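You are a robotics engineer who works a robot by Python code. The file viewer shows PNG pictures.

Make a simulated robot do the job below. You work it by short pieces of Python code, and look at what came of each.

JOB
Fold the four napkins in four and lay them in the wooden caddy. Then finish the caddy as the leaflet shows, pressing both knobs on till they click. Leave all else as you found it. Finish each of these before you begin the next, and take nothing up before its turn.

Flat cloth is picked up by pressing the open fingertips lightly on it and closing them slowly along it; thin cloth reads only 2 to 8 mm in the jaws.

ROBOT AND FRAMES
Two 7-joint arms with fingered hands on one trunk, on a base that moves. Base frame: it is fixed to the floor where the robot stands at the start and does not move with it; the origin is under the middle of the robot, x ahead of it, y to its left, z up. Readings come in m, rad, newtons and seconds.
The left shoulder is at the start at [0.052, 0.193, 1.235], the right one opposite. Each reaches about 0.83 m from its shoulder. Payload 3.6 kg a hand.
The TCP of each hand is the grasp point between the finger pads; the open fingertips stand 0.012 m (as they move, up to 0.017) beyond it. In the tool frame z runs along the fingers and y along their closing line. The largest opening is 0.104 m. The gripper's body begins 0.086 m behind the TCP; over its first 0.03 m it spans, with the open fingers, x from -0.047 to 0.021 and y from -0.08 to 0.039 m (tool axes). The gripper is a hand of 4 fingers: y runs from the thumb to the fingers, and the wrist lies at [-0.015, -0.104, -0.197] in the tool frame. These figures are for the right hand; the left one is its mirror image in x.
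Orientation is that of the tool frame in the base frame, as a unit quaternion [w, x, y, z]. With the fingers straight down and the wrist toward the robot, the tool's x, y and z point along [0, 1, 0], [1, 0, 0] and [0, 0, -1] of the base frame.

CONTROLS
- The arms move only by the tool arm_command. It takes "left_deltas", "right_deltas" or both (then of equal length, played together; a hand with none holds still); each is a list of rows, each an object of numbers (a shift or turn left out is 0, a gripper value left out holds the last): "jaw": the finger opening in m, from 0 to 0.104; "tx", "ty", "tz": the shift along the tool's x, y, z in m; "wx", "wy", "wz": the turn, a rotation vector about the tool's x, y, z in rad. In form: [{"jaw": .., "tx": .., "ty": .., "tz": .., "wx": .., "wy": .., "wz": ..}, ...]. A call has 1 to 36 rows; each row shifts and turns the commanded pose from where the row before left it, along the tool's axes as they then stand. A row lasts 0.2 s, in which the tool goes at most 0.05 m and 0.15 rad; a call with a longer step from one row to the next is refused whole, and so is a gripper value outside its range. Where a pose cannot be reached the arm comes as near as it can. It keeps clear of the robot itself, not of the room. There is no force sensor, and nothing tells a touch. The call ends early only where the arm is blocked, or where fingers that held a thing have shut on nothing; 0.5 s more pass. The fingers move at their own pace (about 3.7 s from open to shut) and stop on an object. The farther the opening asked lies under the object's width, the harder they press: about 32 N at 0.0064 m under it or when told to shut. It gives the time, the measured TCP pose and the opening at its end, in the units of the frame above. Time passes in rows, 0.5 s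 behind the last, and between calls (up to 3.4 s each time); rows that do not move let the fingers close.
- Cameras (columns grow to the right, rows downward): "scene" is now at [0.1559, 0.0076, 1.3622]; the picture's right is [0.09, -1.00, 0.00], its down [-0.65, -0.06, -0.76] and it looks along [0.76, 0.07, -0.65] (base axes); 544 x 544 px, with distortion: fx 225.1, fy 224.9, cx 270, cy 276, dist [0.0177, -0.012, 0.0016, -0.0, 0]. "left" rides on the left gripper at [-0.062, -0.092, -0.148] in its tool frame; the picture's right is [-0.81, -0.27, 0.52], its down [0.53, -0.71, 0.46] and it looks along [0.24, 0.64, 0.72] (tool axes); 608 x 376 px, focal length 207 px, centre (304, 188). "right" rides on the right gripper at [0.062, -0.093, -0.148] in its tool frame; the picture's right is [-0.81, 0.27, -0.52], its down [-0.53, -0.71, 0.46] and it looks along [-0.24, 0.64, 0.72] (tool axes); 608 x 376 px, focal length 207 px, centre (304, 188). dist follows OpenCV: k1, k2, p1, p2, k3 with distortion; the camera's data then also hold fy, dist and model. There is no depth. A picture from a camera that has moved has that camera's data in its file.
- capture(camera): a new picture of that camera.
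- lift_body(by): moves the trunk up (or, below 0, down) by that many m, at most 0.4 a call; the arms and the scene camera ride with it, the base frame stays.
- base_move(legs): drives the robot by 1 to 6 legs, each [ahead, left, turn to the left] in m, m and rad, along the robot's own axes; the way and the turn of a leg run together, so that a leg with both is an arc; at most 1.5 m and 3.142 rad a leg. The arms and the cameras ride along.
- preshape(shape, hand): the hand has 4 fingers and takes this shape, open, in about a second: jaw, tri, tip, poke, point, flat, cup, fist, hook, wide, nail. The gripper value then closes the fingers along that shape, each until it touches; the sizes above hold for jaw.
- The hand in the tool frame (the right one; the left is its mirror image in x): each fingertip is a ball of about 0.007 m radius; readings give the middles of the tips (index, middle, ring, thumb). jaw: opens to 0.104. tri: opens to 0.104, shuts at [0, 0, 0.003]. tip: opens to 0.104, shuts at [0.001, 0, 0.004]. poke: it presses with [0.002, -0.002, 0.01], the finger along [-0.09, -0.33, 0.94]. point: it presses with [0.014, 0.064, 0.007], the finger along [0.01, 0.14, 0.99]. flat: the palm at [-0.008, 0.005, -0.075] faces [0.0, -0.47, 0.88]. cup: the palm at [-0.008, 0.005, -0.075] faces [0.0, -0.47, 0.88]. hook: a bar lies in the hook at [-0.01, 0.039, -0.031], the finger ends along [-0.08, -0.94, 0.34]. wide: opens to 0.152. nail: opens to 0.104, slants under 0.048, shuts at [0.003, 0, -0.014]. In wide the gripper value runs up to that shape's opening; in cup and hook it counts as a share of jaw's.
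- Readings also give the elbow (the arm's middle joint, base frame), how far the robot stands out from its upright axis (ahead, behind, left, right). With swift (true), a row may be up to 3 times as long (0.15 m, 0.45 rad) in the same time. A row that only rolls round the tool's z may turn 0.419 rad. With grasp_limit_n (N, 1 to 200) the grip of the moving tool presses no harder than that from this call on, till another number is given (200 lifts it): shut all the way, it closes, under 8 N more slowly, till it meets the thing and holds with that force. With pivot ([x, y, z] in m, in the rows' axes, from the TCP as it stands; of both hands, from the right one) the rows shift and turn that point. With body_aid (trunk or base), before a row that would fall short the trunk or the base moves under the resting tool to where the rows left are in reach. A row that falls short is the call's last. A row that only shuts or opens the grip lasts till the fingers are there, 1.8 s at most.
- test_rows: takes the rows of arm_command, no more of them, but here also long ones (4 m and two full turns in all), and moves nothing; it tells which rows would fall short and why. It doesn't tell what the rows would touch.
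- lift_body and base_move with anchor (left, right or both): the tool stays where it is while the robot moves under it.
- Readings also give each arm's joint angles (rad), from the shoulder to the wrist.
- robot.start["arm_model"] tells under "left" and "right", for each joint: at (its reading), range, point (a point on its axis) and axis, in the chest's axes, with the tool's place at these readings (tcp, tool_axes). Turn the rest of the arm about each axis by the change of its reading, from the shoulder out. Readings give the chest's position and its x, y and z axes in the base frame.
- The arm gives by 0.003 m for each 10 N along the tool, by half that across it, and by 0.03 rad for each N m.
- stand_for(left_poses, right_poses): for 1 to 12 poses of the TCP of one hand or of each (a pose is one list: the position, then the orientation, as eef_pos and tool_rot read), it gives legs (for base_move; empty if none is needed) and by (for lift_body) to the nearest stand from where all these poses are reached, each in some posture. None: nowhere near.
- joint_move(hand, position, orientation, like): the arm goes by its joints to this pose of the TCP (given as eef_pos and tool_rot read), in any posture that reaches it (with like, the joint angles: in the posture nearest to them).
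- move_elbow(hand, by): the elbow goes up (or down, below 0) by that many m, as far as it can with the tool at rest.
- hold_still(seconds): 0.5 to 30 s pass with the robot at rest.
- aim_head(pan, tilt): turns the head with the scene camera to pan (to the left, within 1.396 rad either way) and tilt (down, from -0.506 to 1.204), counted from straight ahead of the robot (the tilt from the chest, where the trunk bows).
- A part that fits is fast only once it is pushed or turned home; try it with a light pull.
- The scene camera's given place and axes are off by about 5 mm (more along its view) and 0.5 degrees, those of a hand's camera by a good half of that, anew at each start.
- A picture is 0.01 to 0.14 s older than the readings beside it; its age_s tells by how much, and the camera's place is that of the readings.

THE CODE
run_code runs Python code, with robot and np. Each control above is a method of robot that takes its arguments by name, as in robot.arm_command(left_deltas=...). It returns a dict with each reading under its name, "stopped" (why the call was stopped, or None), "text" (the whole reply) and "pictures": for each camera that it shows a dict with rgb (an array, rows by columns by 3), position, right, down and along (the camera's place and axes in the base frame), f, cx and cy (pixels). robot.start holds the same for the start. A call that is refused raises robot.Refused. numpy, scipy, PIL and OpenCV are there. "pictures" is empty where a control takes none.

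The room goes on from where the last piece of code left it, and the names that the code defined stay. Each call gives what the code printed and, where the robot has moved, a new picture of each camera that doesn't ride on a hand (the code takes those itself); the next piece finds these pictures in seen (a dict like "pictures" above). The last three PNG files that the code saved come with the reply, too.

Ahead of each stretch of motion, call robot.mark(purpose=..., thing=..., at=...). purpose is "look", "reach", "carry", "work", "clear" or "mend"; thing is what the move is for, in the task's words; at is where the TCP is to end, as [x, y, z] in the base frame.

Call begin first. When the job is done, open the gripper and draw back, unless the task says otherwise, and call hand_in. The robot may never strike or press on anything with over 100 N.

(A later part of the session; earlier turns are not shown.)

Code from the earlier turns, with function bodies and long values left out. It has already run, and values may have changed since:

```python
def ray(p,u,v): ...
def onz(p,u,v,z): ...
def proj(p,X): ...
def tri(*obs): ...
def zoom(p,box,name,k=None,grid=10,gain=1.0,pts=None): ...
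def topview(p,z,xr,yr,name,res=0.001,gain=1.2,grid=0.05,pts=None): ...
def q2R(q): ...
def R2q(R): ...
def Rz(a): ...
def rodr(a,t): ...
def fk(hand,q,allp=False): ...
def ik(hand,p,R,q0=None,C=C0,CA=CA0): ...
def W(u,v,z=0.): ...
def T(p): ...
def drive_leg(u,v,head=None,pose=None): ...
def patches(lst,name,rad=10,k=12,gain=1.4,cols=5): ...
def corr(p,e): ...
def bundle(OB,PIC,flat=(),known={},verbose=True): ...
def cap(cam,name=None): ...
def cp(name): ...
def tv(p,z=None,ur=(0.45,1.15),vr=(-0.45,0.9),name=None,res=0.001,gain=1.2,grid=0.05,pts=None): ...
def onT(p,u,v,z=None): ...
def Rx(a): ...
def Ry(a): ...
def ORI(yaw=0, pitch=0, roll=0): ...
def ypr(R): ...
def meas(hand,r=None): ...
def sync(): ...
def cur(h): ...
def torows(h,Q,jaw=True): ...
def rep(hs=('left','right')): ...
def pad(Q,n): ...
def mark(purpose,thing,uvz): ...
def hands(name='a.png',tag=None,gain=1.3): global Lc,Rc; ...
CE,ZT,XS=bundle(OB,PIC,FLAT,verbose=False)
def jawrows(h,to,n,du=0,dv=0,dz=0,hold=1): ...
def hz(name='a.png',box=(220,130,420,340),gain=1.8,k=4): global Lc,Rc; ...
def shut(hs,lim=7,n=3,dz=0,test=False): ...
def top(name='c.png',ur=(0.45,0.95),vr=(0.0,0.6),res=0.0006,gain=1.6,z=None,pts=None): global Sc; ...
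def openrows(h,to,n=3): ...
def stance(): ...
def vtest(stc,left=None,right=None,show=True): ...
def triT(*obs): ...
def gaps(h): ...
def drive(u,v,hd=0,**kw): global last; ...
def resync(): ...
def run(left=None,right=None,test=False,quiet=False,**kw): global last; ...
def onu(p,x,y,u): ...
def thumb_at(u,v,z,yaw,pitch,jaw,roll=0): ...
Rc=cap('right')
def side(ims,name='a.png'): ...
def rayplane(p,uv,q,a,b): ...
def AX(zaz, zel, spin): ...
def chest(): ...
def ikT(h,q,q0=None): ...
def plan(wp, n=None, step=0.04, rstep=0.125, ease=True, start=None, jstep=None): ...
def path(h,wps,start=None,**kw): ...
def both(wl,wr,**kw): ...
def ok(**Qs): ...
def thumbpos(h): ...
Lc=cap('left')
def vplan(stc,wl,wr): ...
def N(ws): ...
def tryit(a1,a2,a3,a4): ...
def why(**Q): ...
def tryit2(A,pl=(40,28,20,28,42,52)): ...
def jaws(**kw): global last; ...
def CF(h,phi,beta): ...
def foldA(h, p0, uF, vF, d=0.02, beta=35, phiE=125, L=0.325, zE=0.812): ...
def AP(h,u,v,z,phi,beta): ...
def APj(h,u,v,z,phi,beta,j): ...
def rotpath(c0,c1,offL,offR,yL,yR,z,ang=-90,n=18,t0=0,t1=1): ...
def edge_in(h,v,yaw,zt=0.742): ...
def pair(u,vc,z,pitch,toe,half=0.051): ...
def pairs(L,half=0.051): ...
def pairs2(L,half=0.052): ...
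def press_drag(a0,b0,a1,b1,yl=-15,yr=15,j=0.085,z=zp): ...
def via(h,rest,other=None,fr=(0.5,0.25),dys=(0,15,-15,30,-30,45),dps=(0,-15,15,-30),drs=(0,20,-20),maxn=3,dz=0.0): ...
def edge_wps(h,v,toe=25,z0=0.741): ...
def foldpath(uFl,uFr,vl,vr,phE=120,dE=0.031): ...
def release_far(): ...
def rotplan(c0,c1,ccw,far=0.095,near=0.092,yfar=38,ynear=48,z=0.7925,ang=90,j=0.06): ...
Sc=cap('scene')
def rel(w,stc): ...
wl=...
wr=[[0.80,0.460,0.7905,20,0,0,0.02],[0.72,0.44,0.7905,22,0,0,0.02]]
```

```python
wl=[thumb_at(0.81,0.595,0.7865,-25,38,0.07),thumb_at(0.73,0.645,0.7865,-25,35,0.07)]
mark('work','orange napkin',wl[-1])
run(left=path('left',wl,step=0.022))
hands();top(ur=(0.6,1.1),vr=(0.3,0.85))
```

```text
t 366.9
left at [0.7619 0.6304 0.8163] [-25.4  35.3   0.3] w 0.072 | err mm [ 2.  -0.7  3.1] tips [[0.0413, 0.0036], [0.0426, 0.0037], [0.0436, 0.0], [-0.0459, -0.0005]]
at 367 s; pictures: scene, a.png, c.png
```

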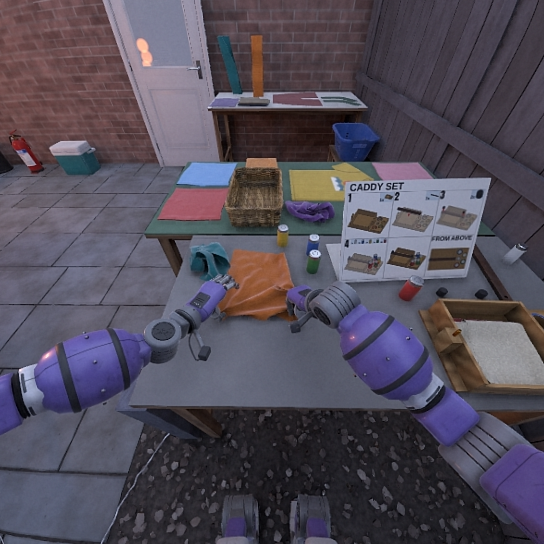

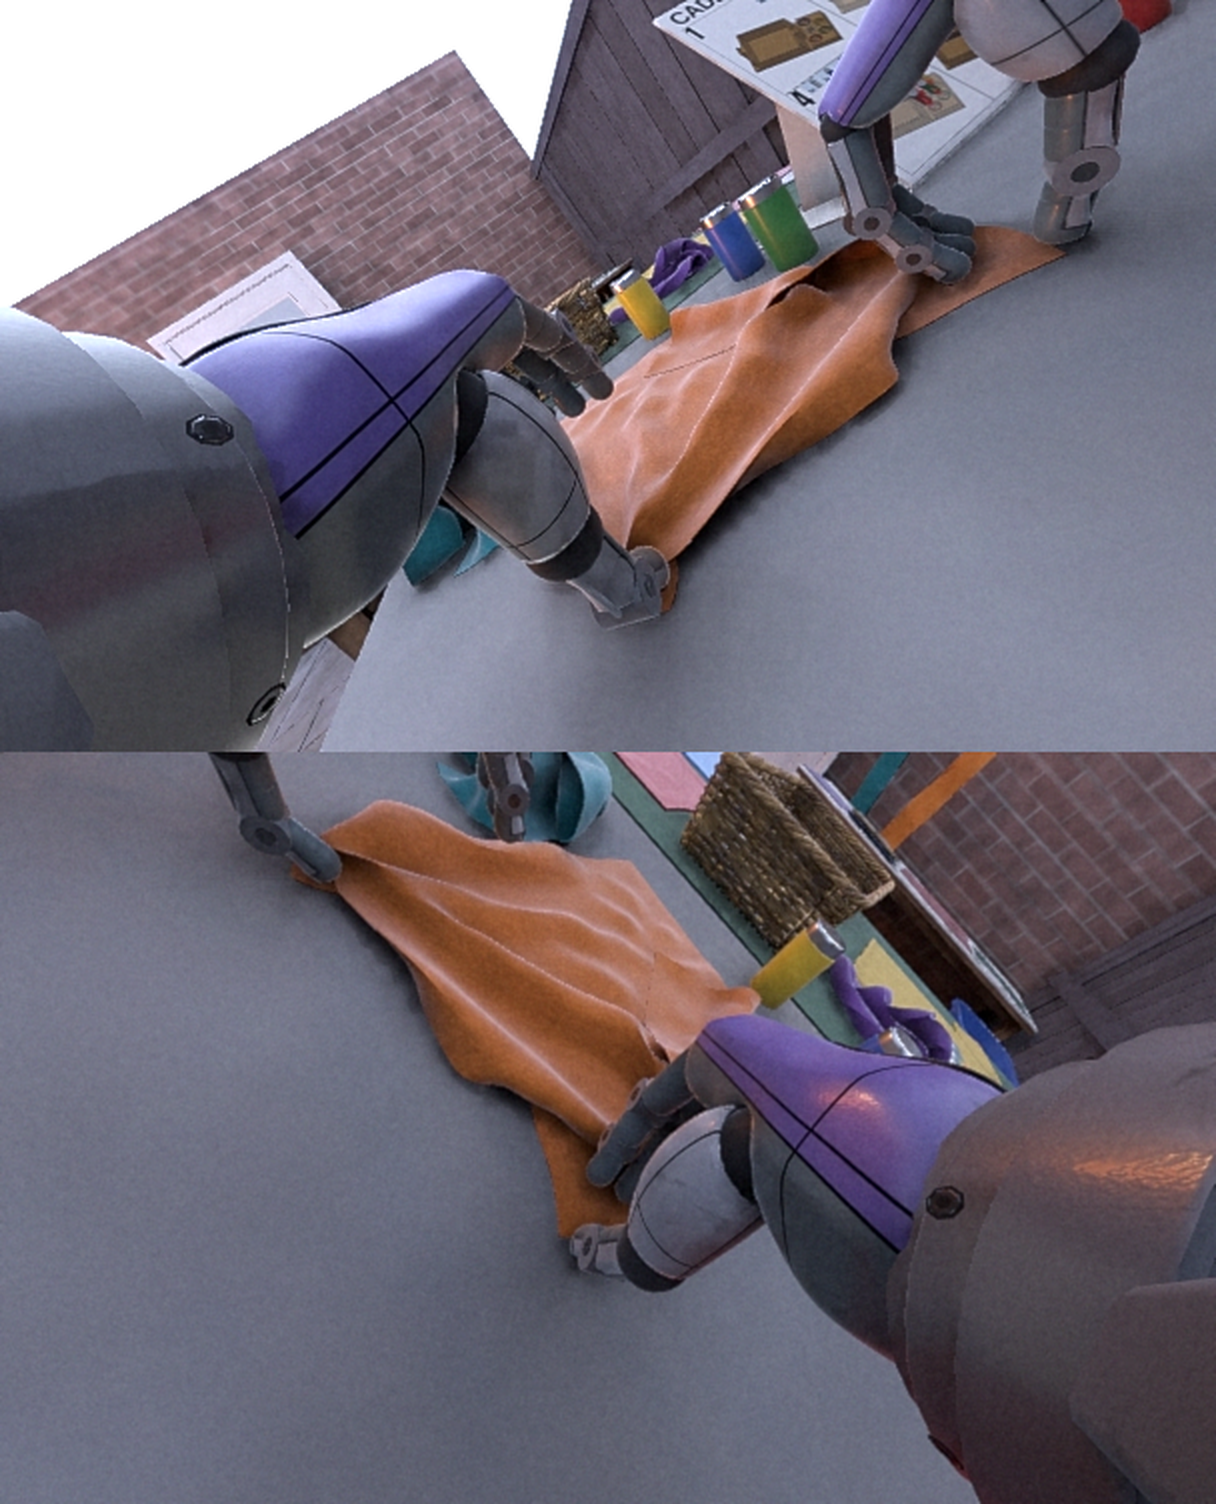

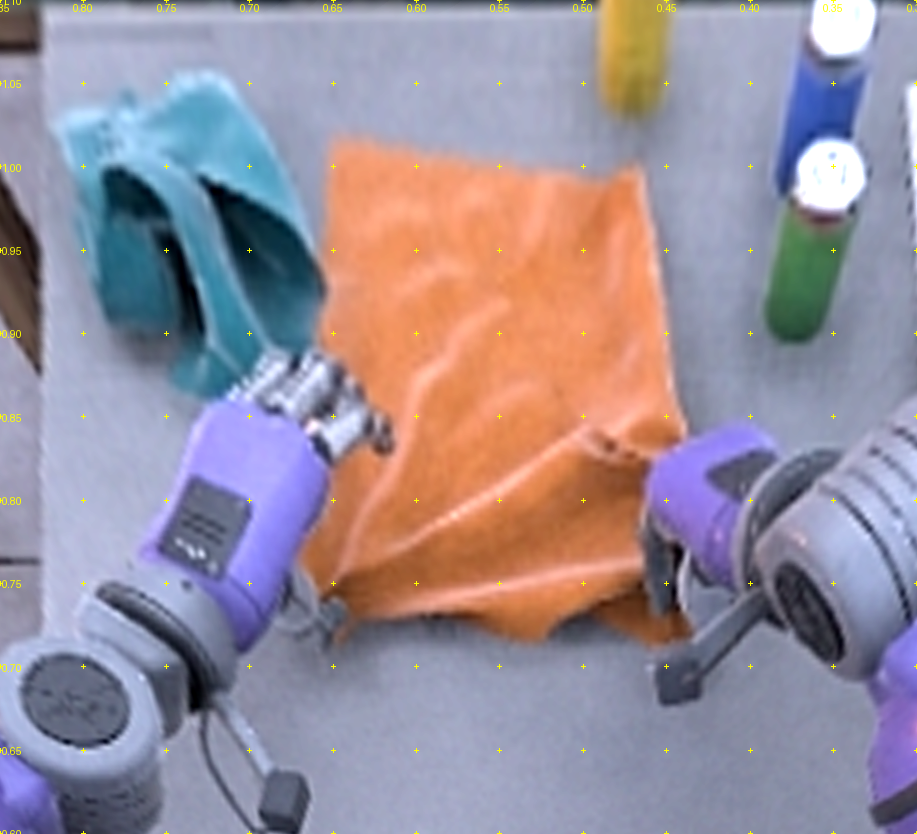

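```python
mark('work','orange napkin',(0.57,0.43,0.7905))
drive(0.085,0.485,0)
cl,cr=cur('left'),cur('right');print(np.round(cl,3),np.round(cr,3))
hands();top(ur=(0.45,1.1),vr=(0.2,0.85))
```

```text
stopped None stance [0.088 0.483 0.057] t 369.0
[  0.617   0.62    0.817 -25.728  34.908   0.233   0.07 ] [ 5.7500e-01  4.2900e-01  7.9200e-01  2.1598e+01  2.1000e-01 -1.4600e-01
  2.0000e-02]
at 369 s; pictures: scene, a.png, c.png
```

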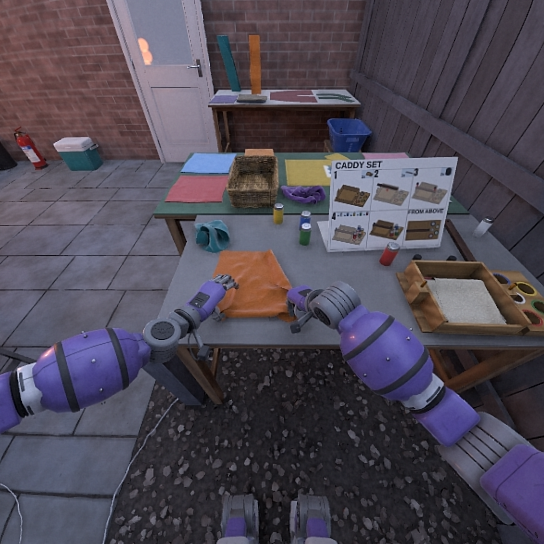

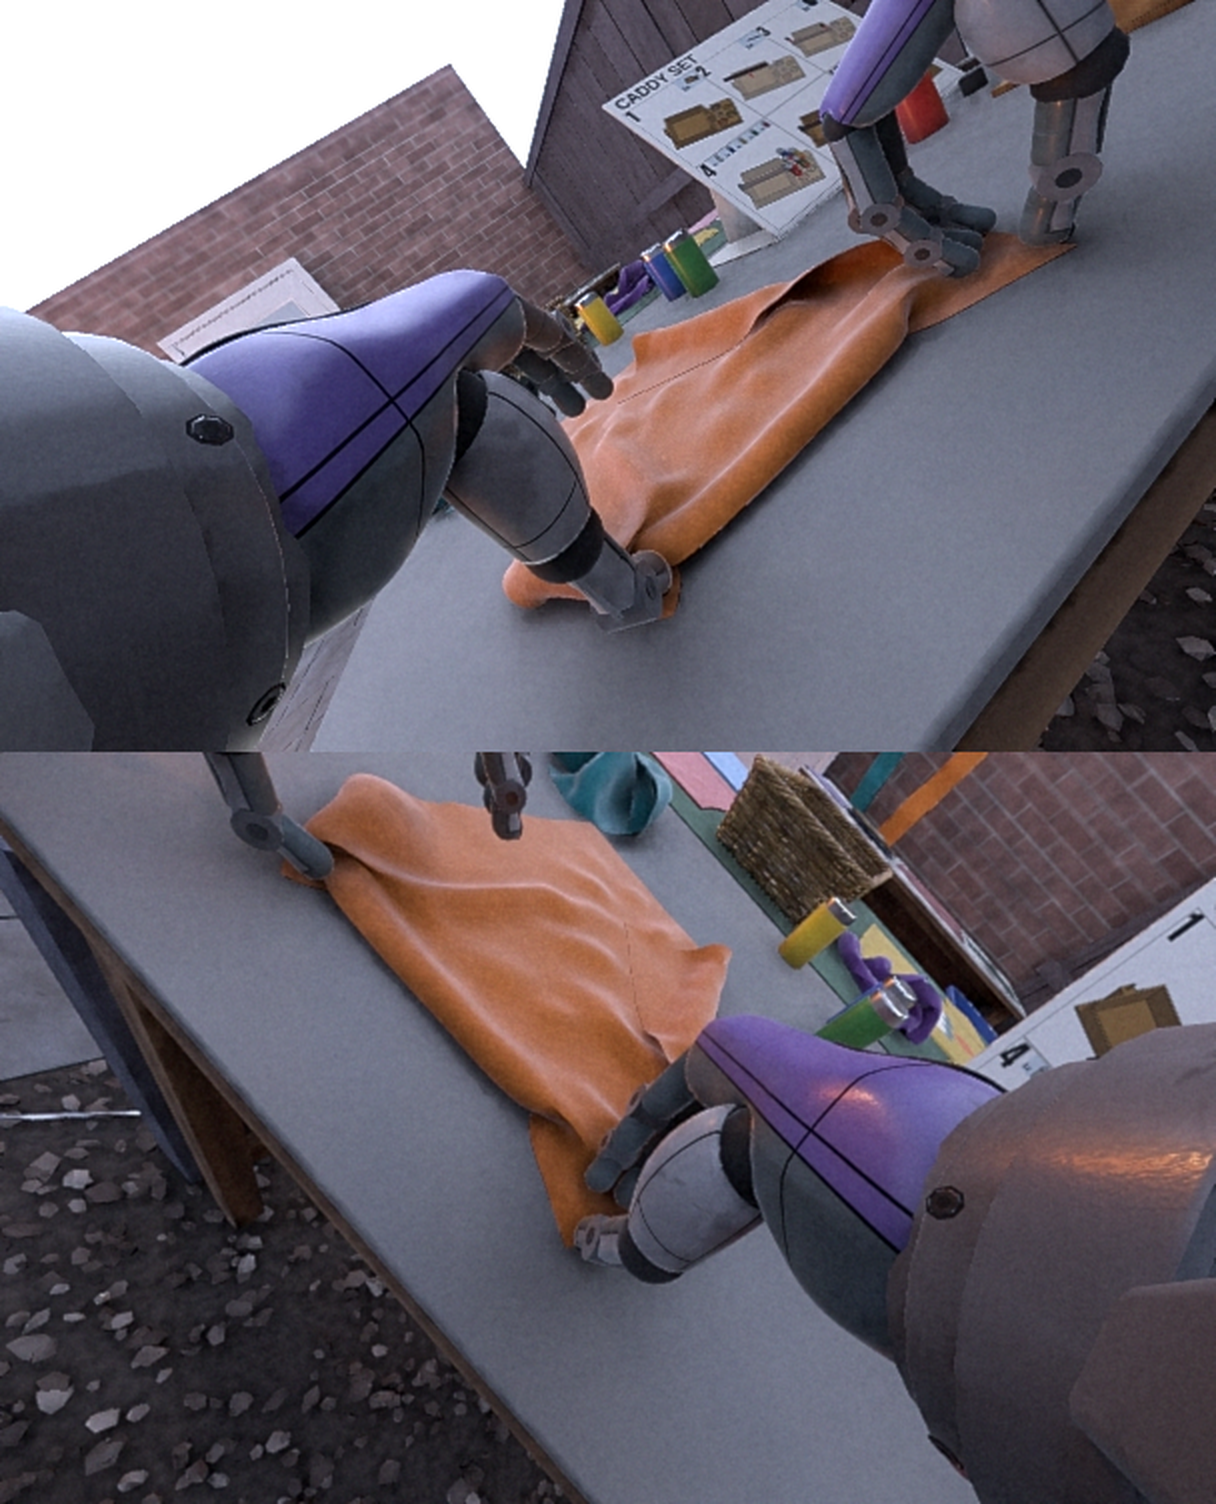

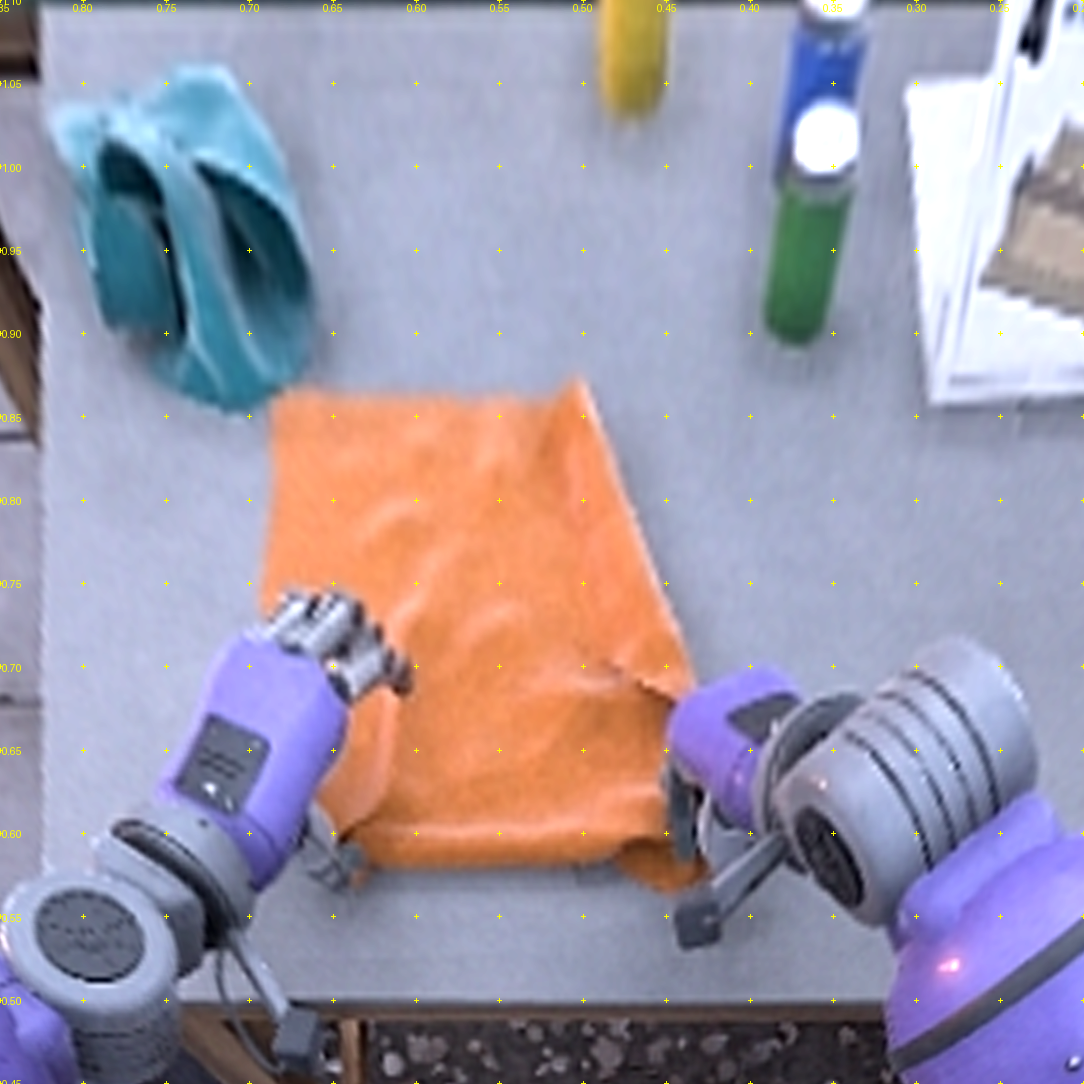

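```python
zoom(Lc,(240,100,550,320),'a.png',gain=1.5)
zoom(Rc,(130,0,380,260),'b.png',gain=1.5)
tv(Rc,ur=(0.52,0.92),vr=(0.36,0.74),res=0.0004,name='c.png',gain=1.6,z=ZT+0.008)
```

```text
at 369 s; pictures: a.png, b.png, c.png
```

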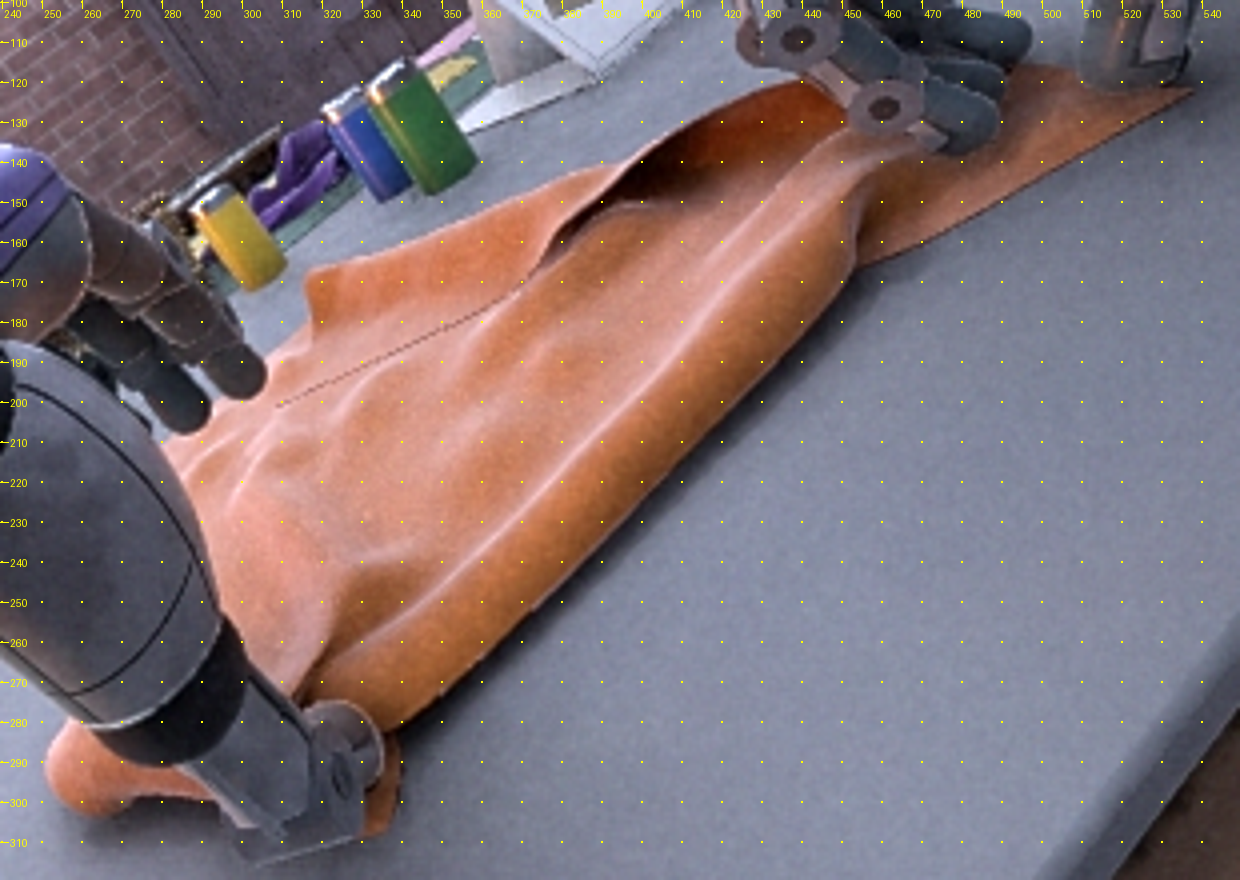

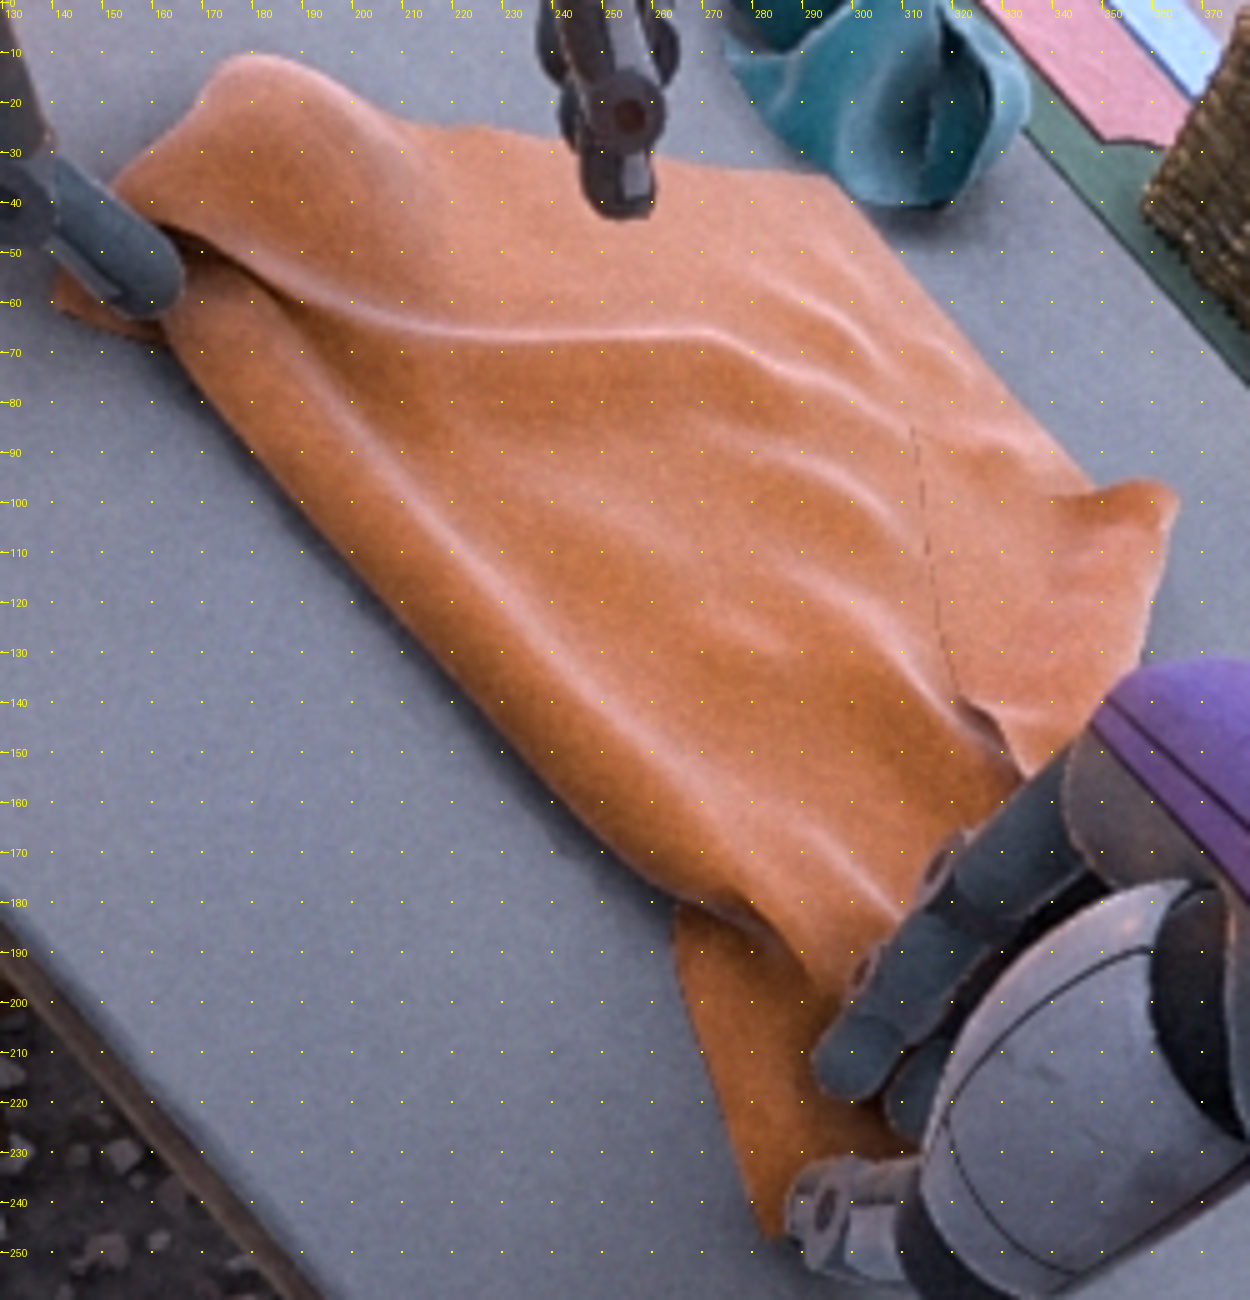

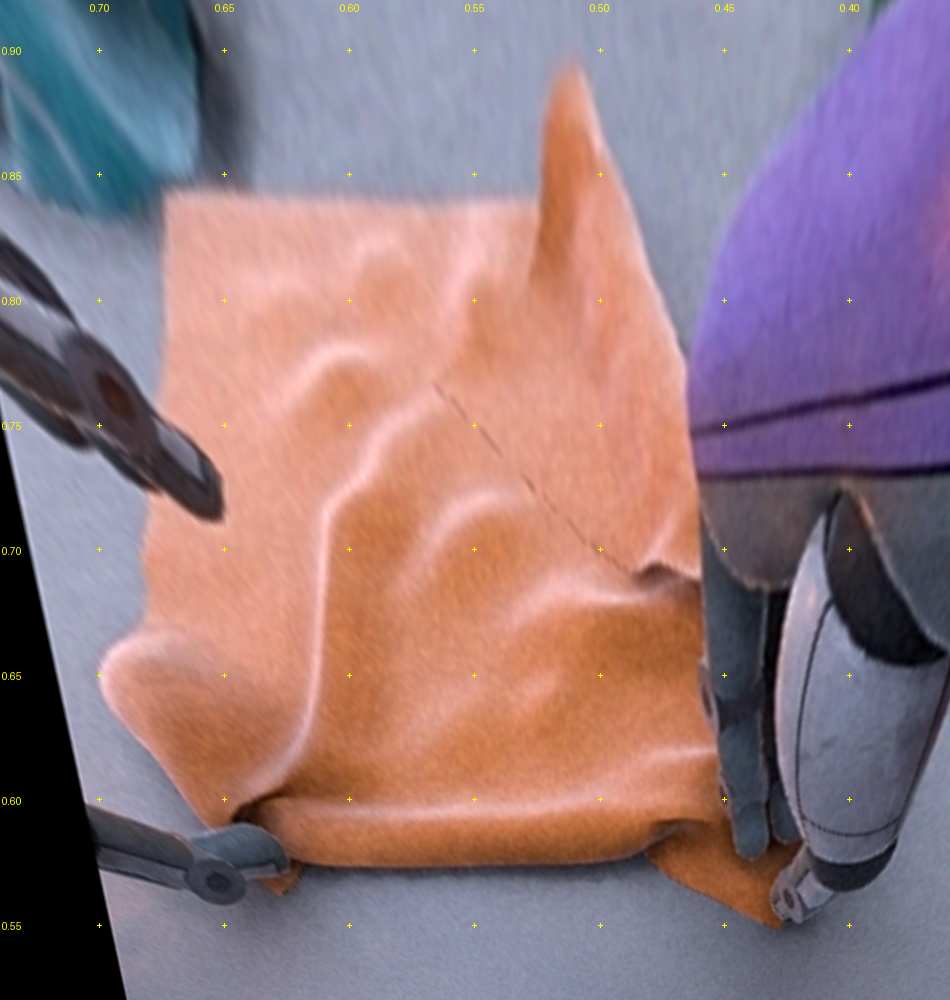

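```python
wl=[thumb_at(0.555,0.645,0.7865,-25,35,0.07)]
wr=[[0.545,0.345,0.7905,22,0,0,0.02]]
mark('work','orange napkin',wr[-1])
run(**both(wl,wr,step=0.018))
hands();top(ur=(0.45,1.0),vr=(0.2,0.8))
```

```text
t 370.7
left at [0.5872 0.6305 0.8157] [-25.2  35.3   0.2] w 0.0706 | err mm [ 2.3 -0.6  2.5] tips [[0.0413, 0.0036], [0.0426, 0.0037], [0.0436, 0.0], [-0.0452, 0.0004]]
right at [0.5453 0.3455 0.792 ] [22.   0.3  0.2] w 0.022 | err mm [0.3 0.5 1.5] tips [[0.0168, 0.0041], [0.0171, 0.0035], [0.0175, 0.0], [-0.0183, 0.0028]]
at 371 s; pictures: scene, a.png, c.png
```

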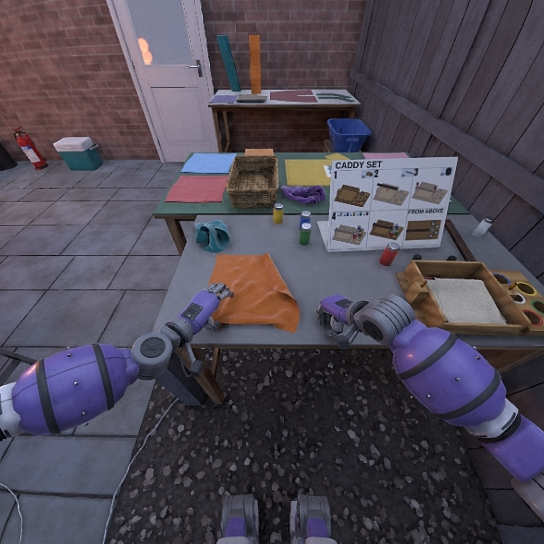

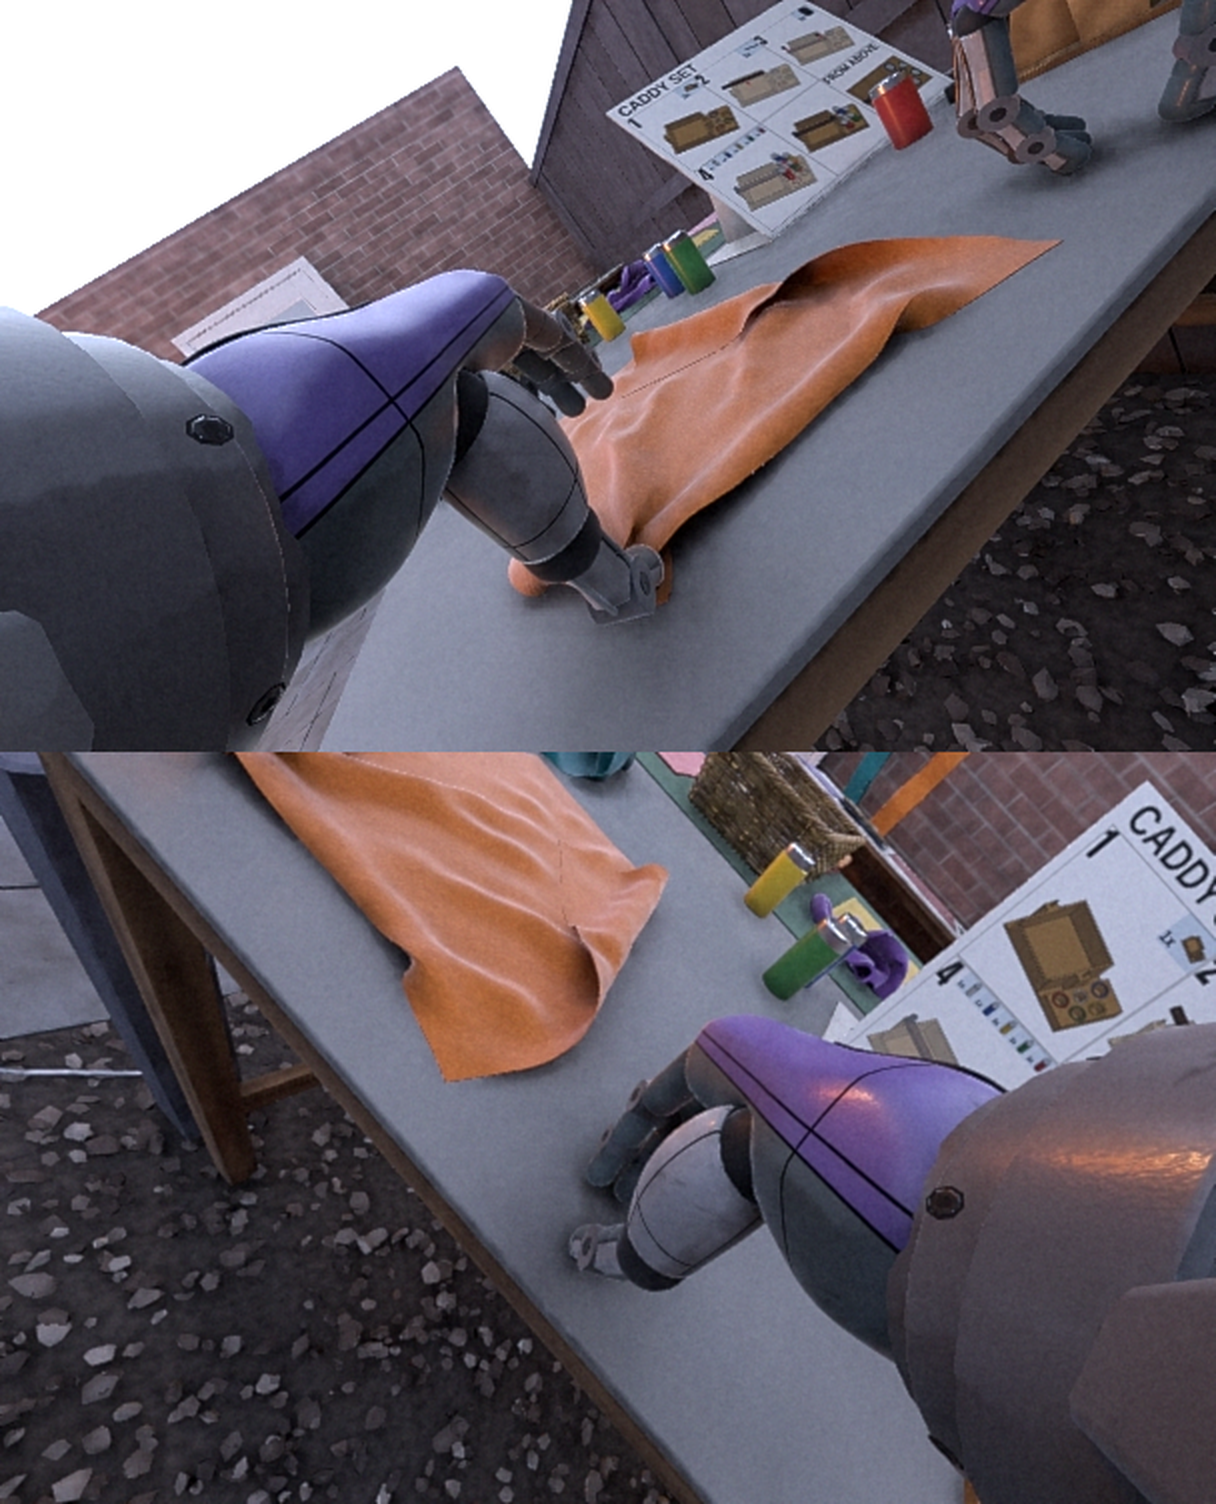

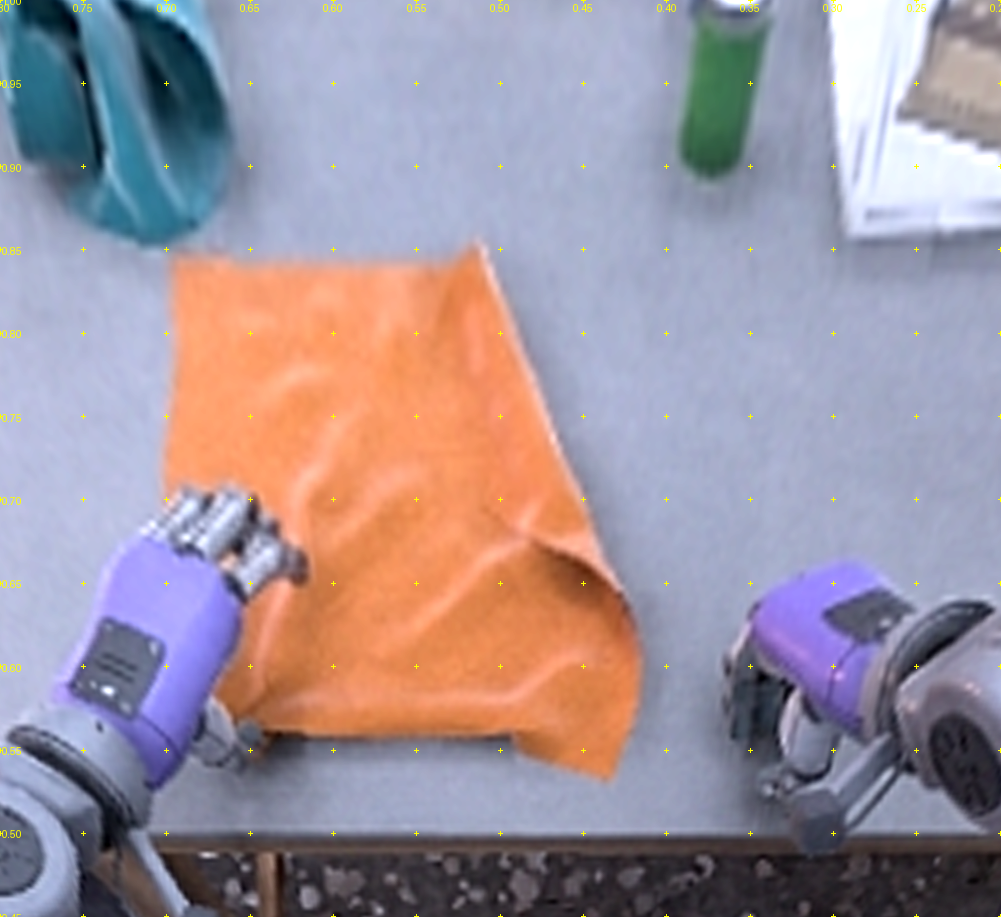

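```python
wl=[thumb_at(0.55,0.65,0.81,-25,33,0.07),[0.58,0.66,0.875,-22,18,0,0.05]]
wr=[[0.548,0.352,0.815,22,2,0,0.025],[0.565,0.43,0.865,22,10,0,0.04]]
mark('reach','orange napkin',wr[-1])
run(**both(wl,wr,step=0.035))
hands();top(ur=(0.45,0.9),vr=(0.3,0.8))
```

```text
t 372.2
left at [0.5802 0.6601 0.8749] [-22.   18.    0.2] w 0.0511 | err mm [ 0.2  0.1 -0.1] tips [[0.0309, 0.0047], [0.0309, 0.0035], [0.0327, -0.0001], [-0.0336, 0.0031]]
right at [0.5656 0.43   0.8648] [21.7 10.  -0.1] w 0.0378 | err mm [ 0.6  0.  -0.2] tips [[0.0267, 0.003], [0.027, 0.004], [0.0279, 0.0005], [-0.0271, 0.0035]]
at 372 s; pictures: scene, a.png, c.png
```

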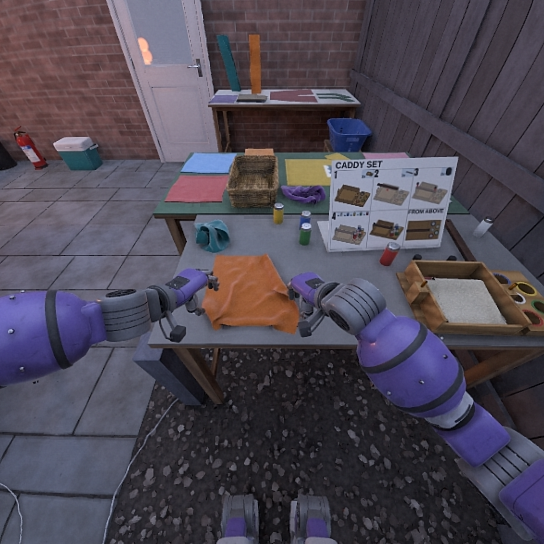

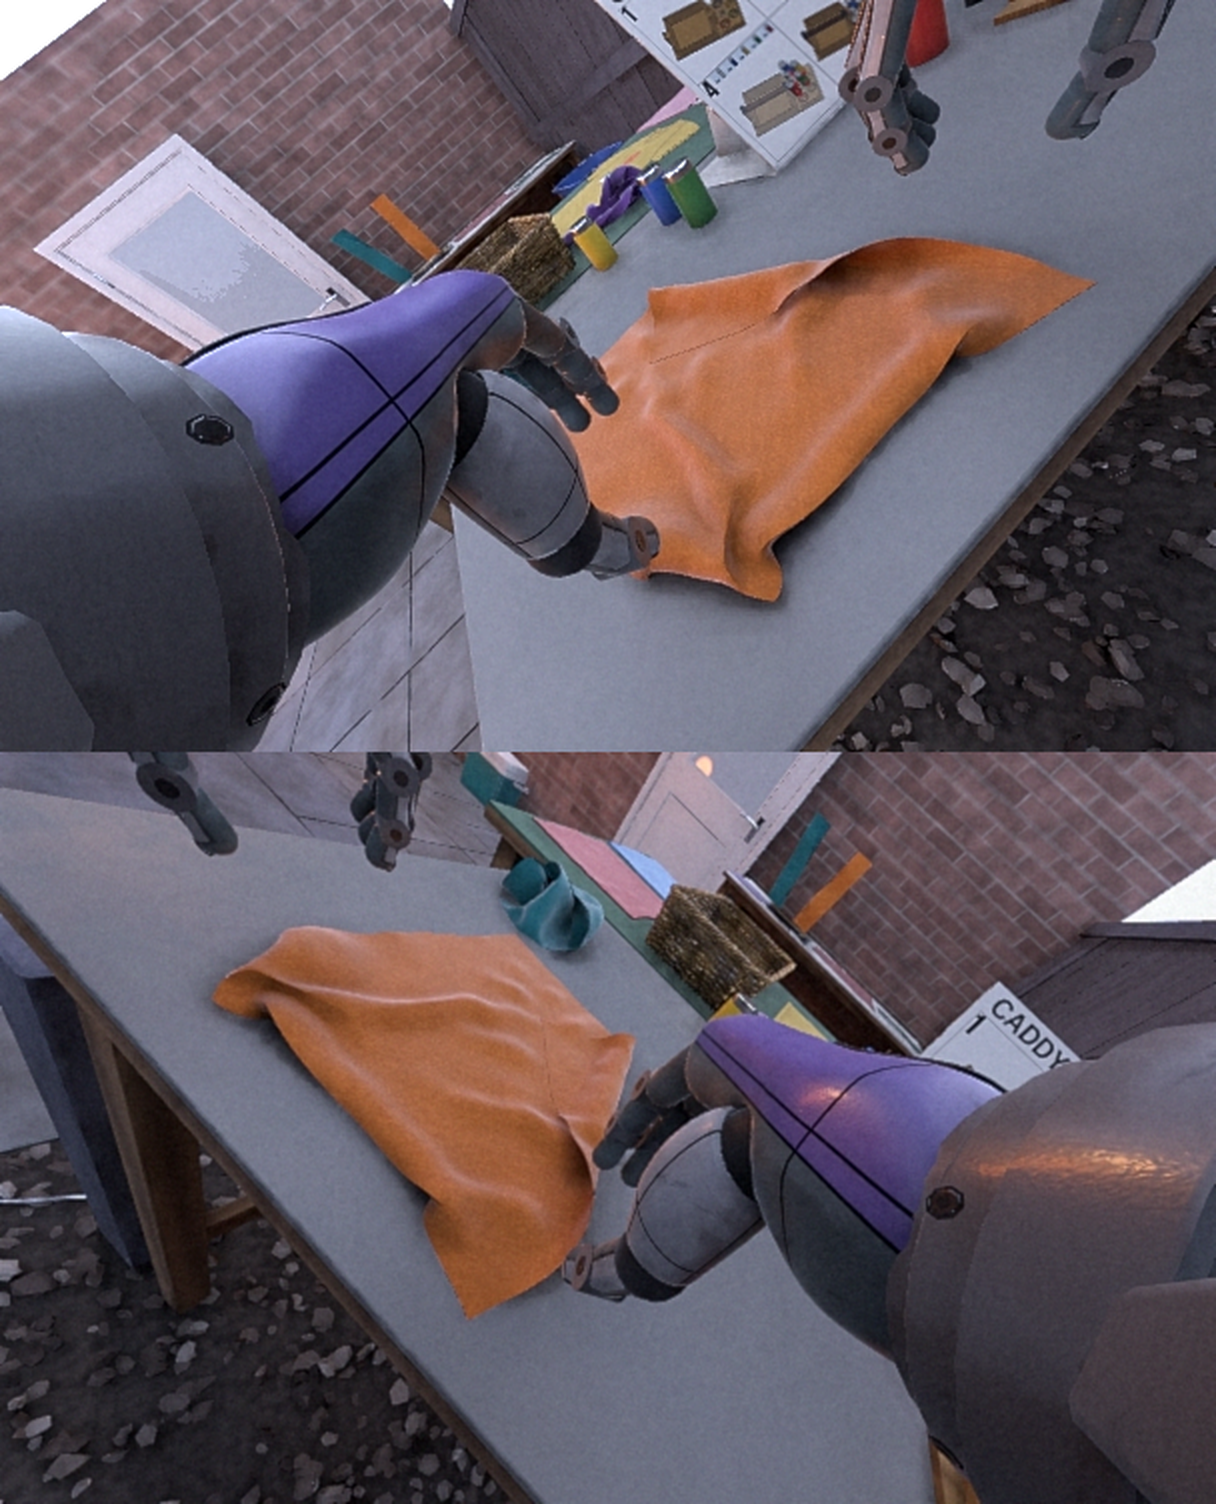

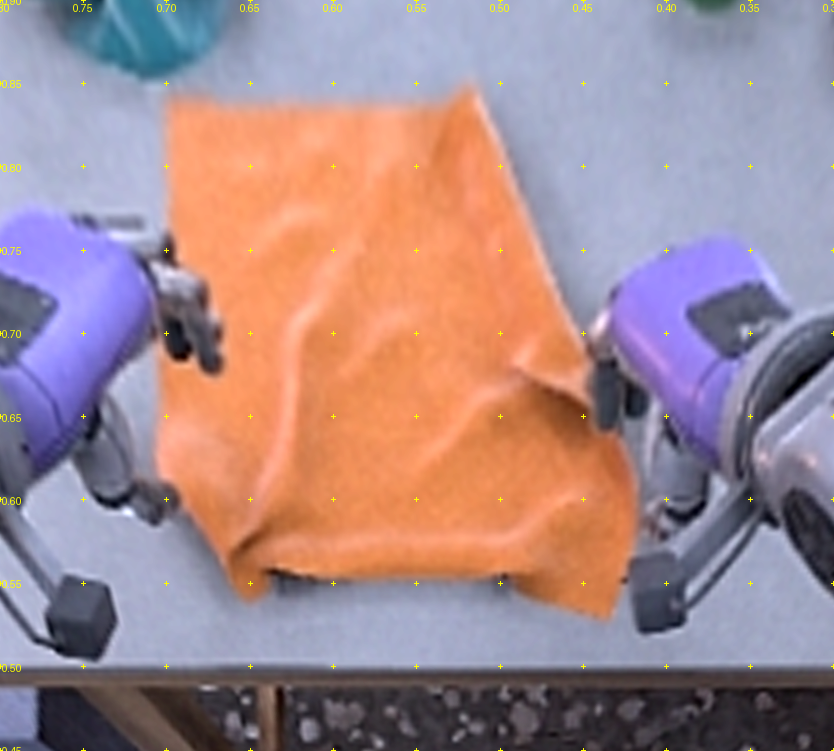

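```python
zoom(Lc,(300,110,560,310),'a.png',gain=1.5)
zoom(Rc,(95,75,325,290),'b.png',gain=1.5)
print('B',triT((Lc,387,300),(Rc,106,124)))
print('A',triT((Lc,547,142),(Rc,234,283)))
```

```text
B (array([0.538 , 0.6522, 0.7832]), [0.0004, 0.0004])
A (array([0.5288, 0.4342, 0.7792]), [0.0003, 0.0003])
at 372 s; pictures: a.png, b.png
```

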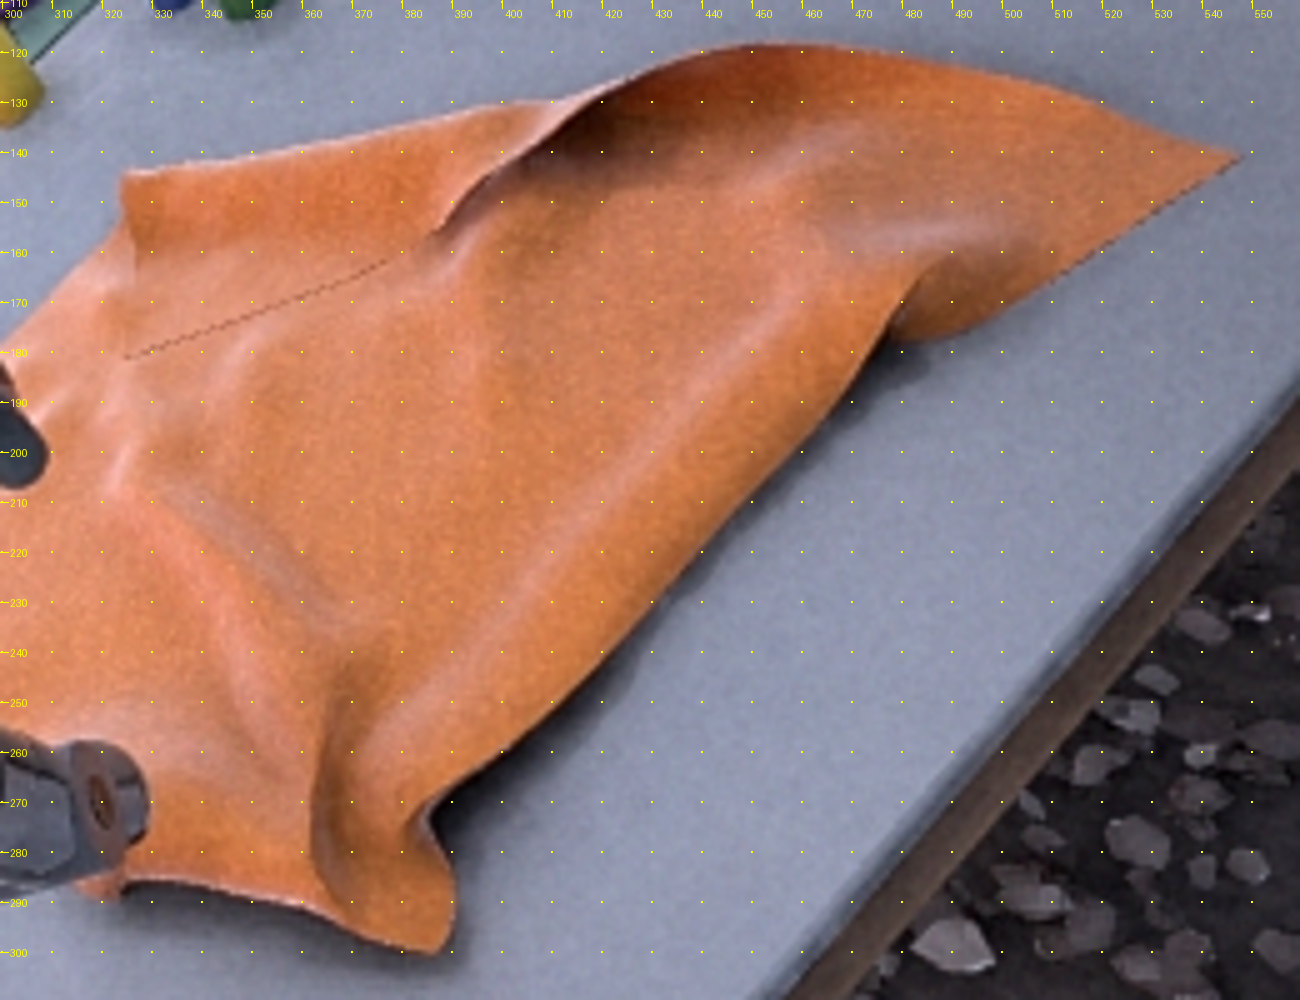

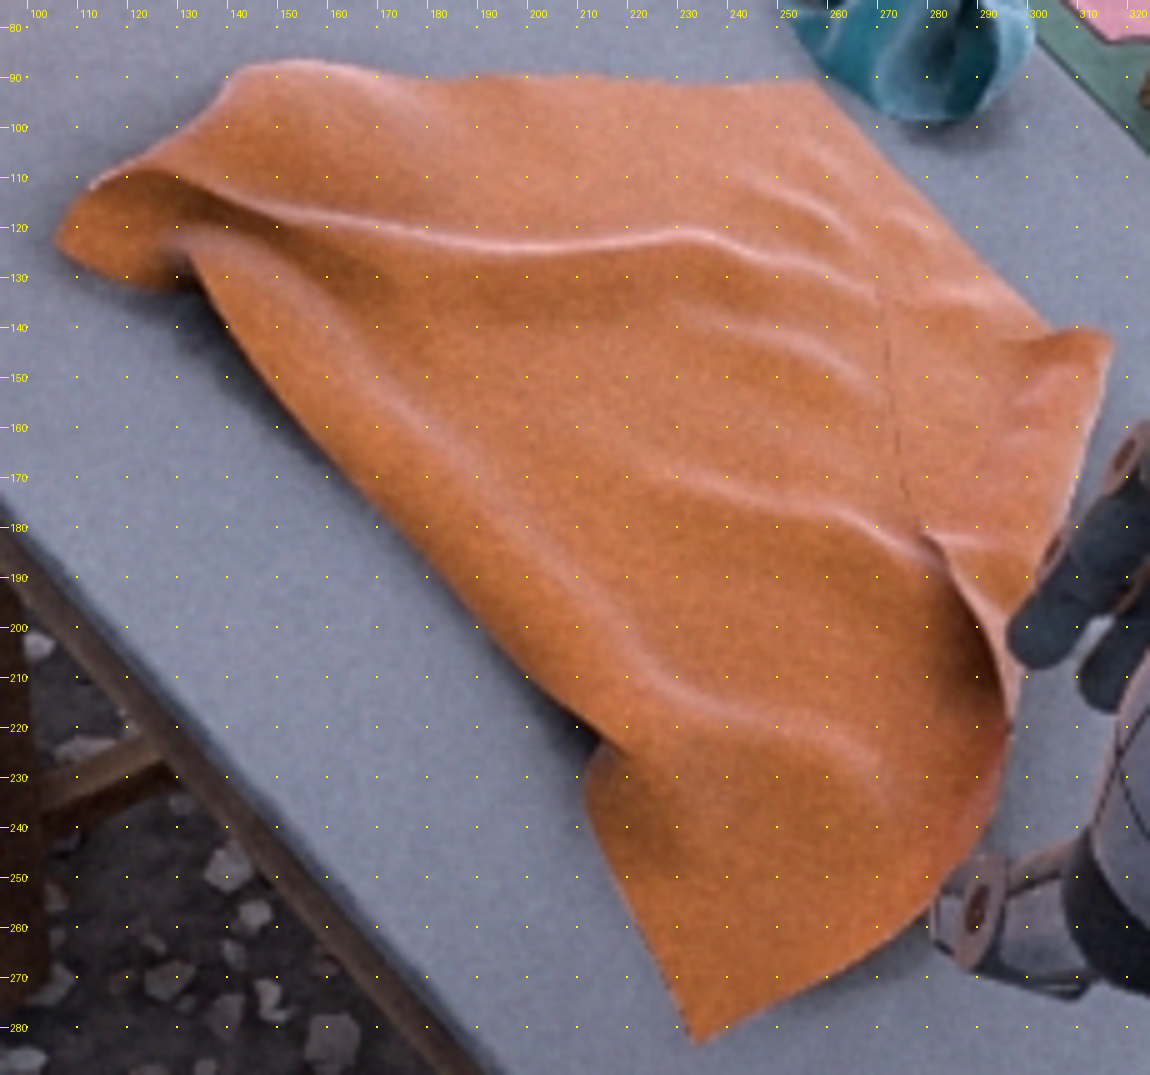

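```python
j=0.04
pl=[[0.606,0.655,0.83,-17,4,0,j],[0.610,0.654,0.80,-15,0,0,j],[0.610,0.654,0.7905,-15,0,0,j]]
pr=[[0.595,0.455,0.83,18,3,0,j],[0.602,0.462,0.80,15,0,0,j],[0.602,0.462,0.7905,15,0,0,j]]
mark('reach','orange napkin',pr[-1])
run(**both(pl,pr,step=0.03),quiet=True)
wl=[[0.540,0.66,0.7905,-15,0,0,j]];wr=[[0.538,0.445,0.7905,15,0,0,j]]
mark('work','orange napkin',wr[-1])
run(**both(wl,wr,step=0.018))
hands();top(ur=(0.4,0.85),vr=(0.3,0.8))
```

```text
t 375.3
left at [0.5421 0.6595 0.7929] [-15.    0.   -0.2] w 0.0407 | err mm [ 2.1 -0.5  2.4] tips [[0.0277, 0.0044], [0.0276, 0.0039], [0.0283, 0.0007], [-0.0284, 0.0025]]
right at [0.539  0.4458 0.7922] [14.8  0.3  0. ] w 0.0414 | err mm [1.  0.8 1.7] tips [[0.027, 0.0047], [0.027, 0.004], [0.0279, 0.0005], [-0.0289, 0.0028]]
at 376 s; pictures: scene, a.png, c.png
```

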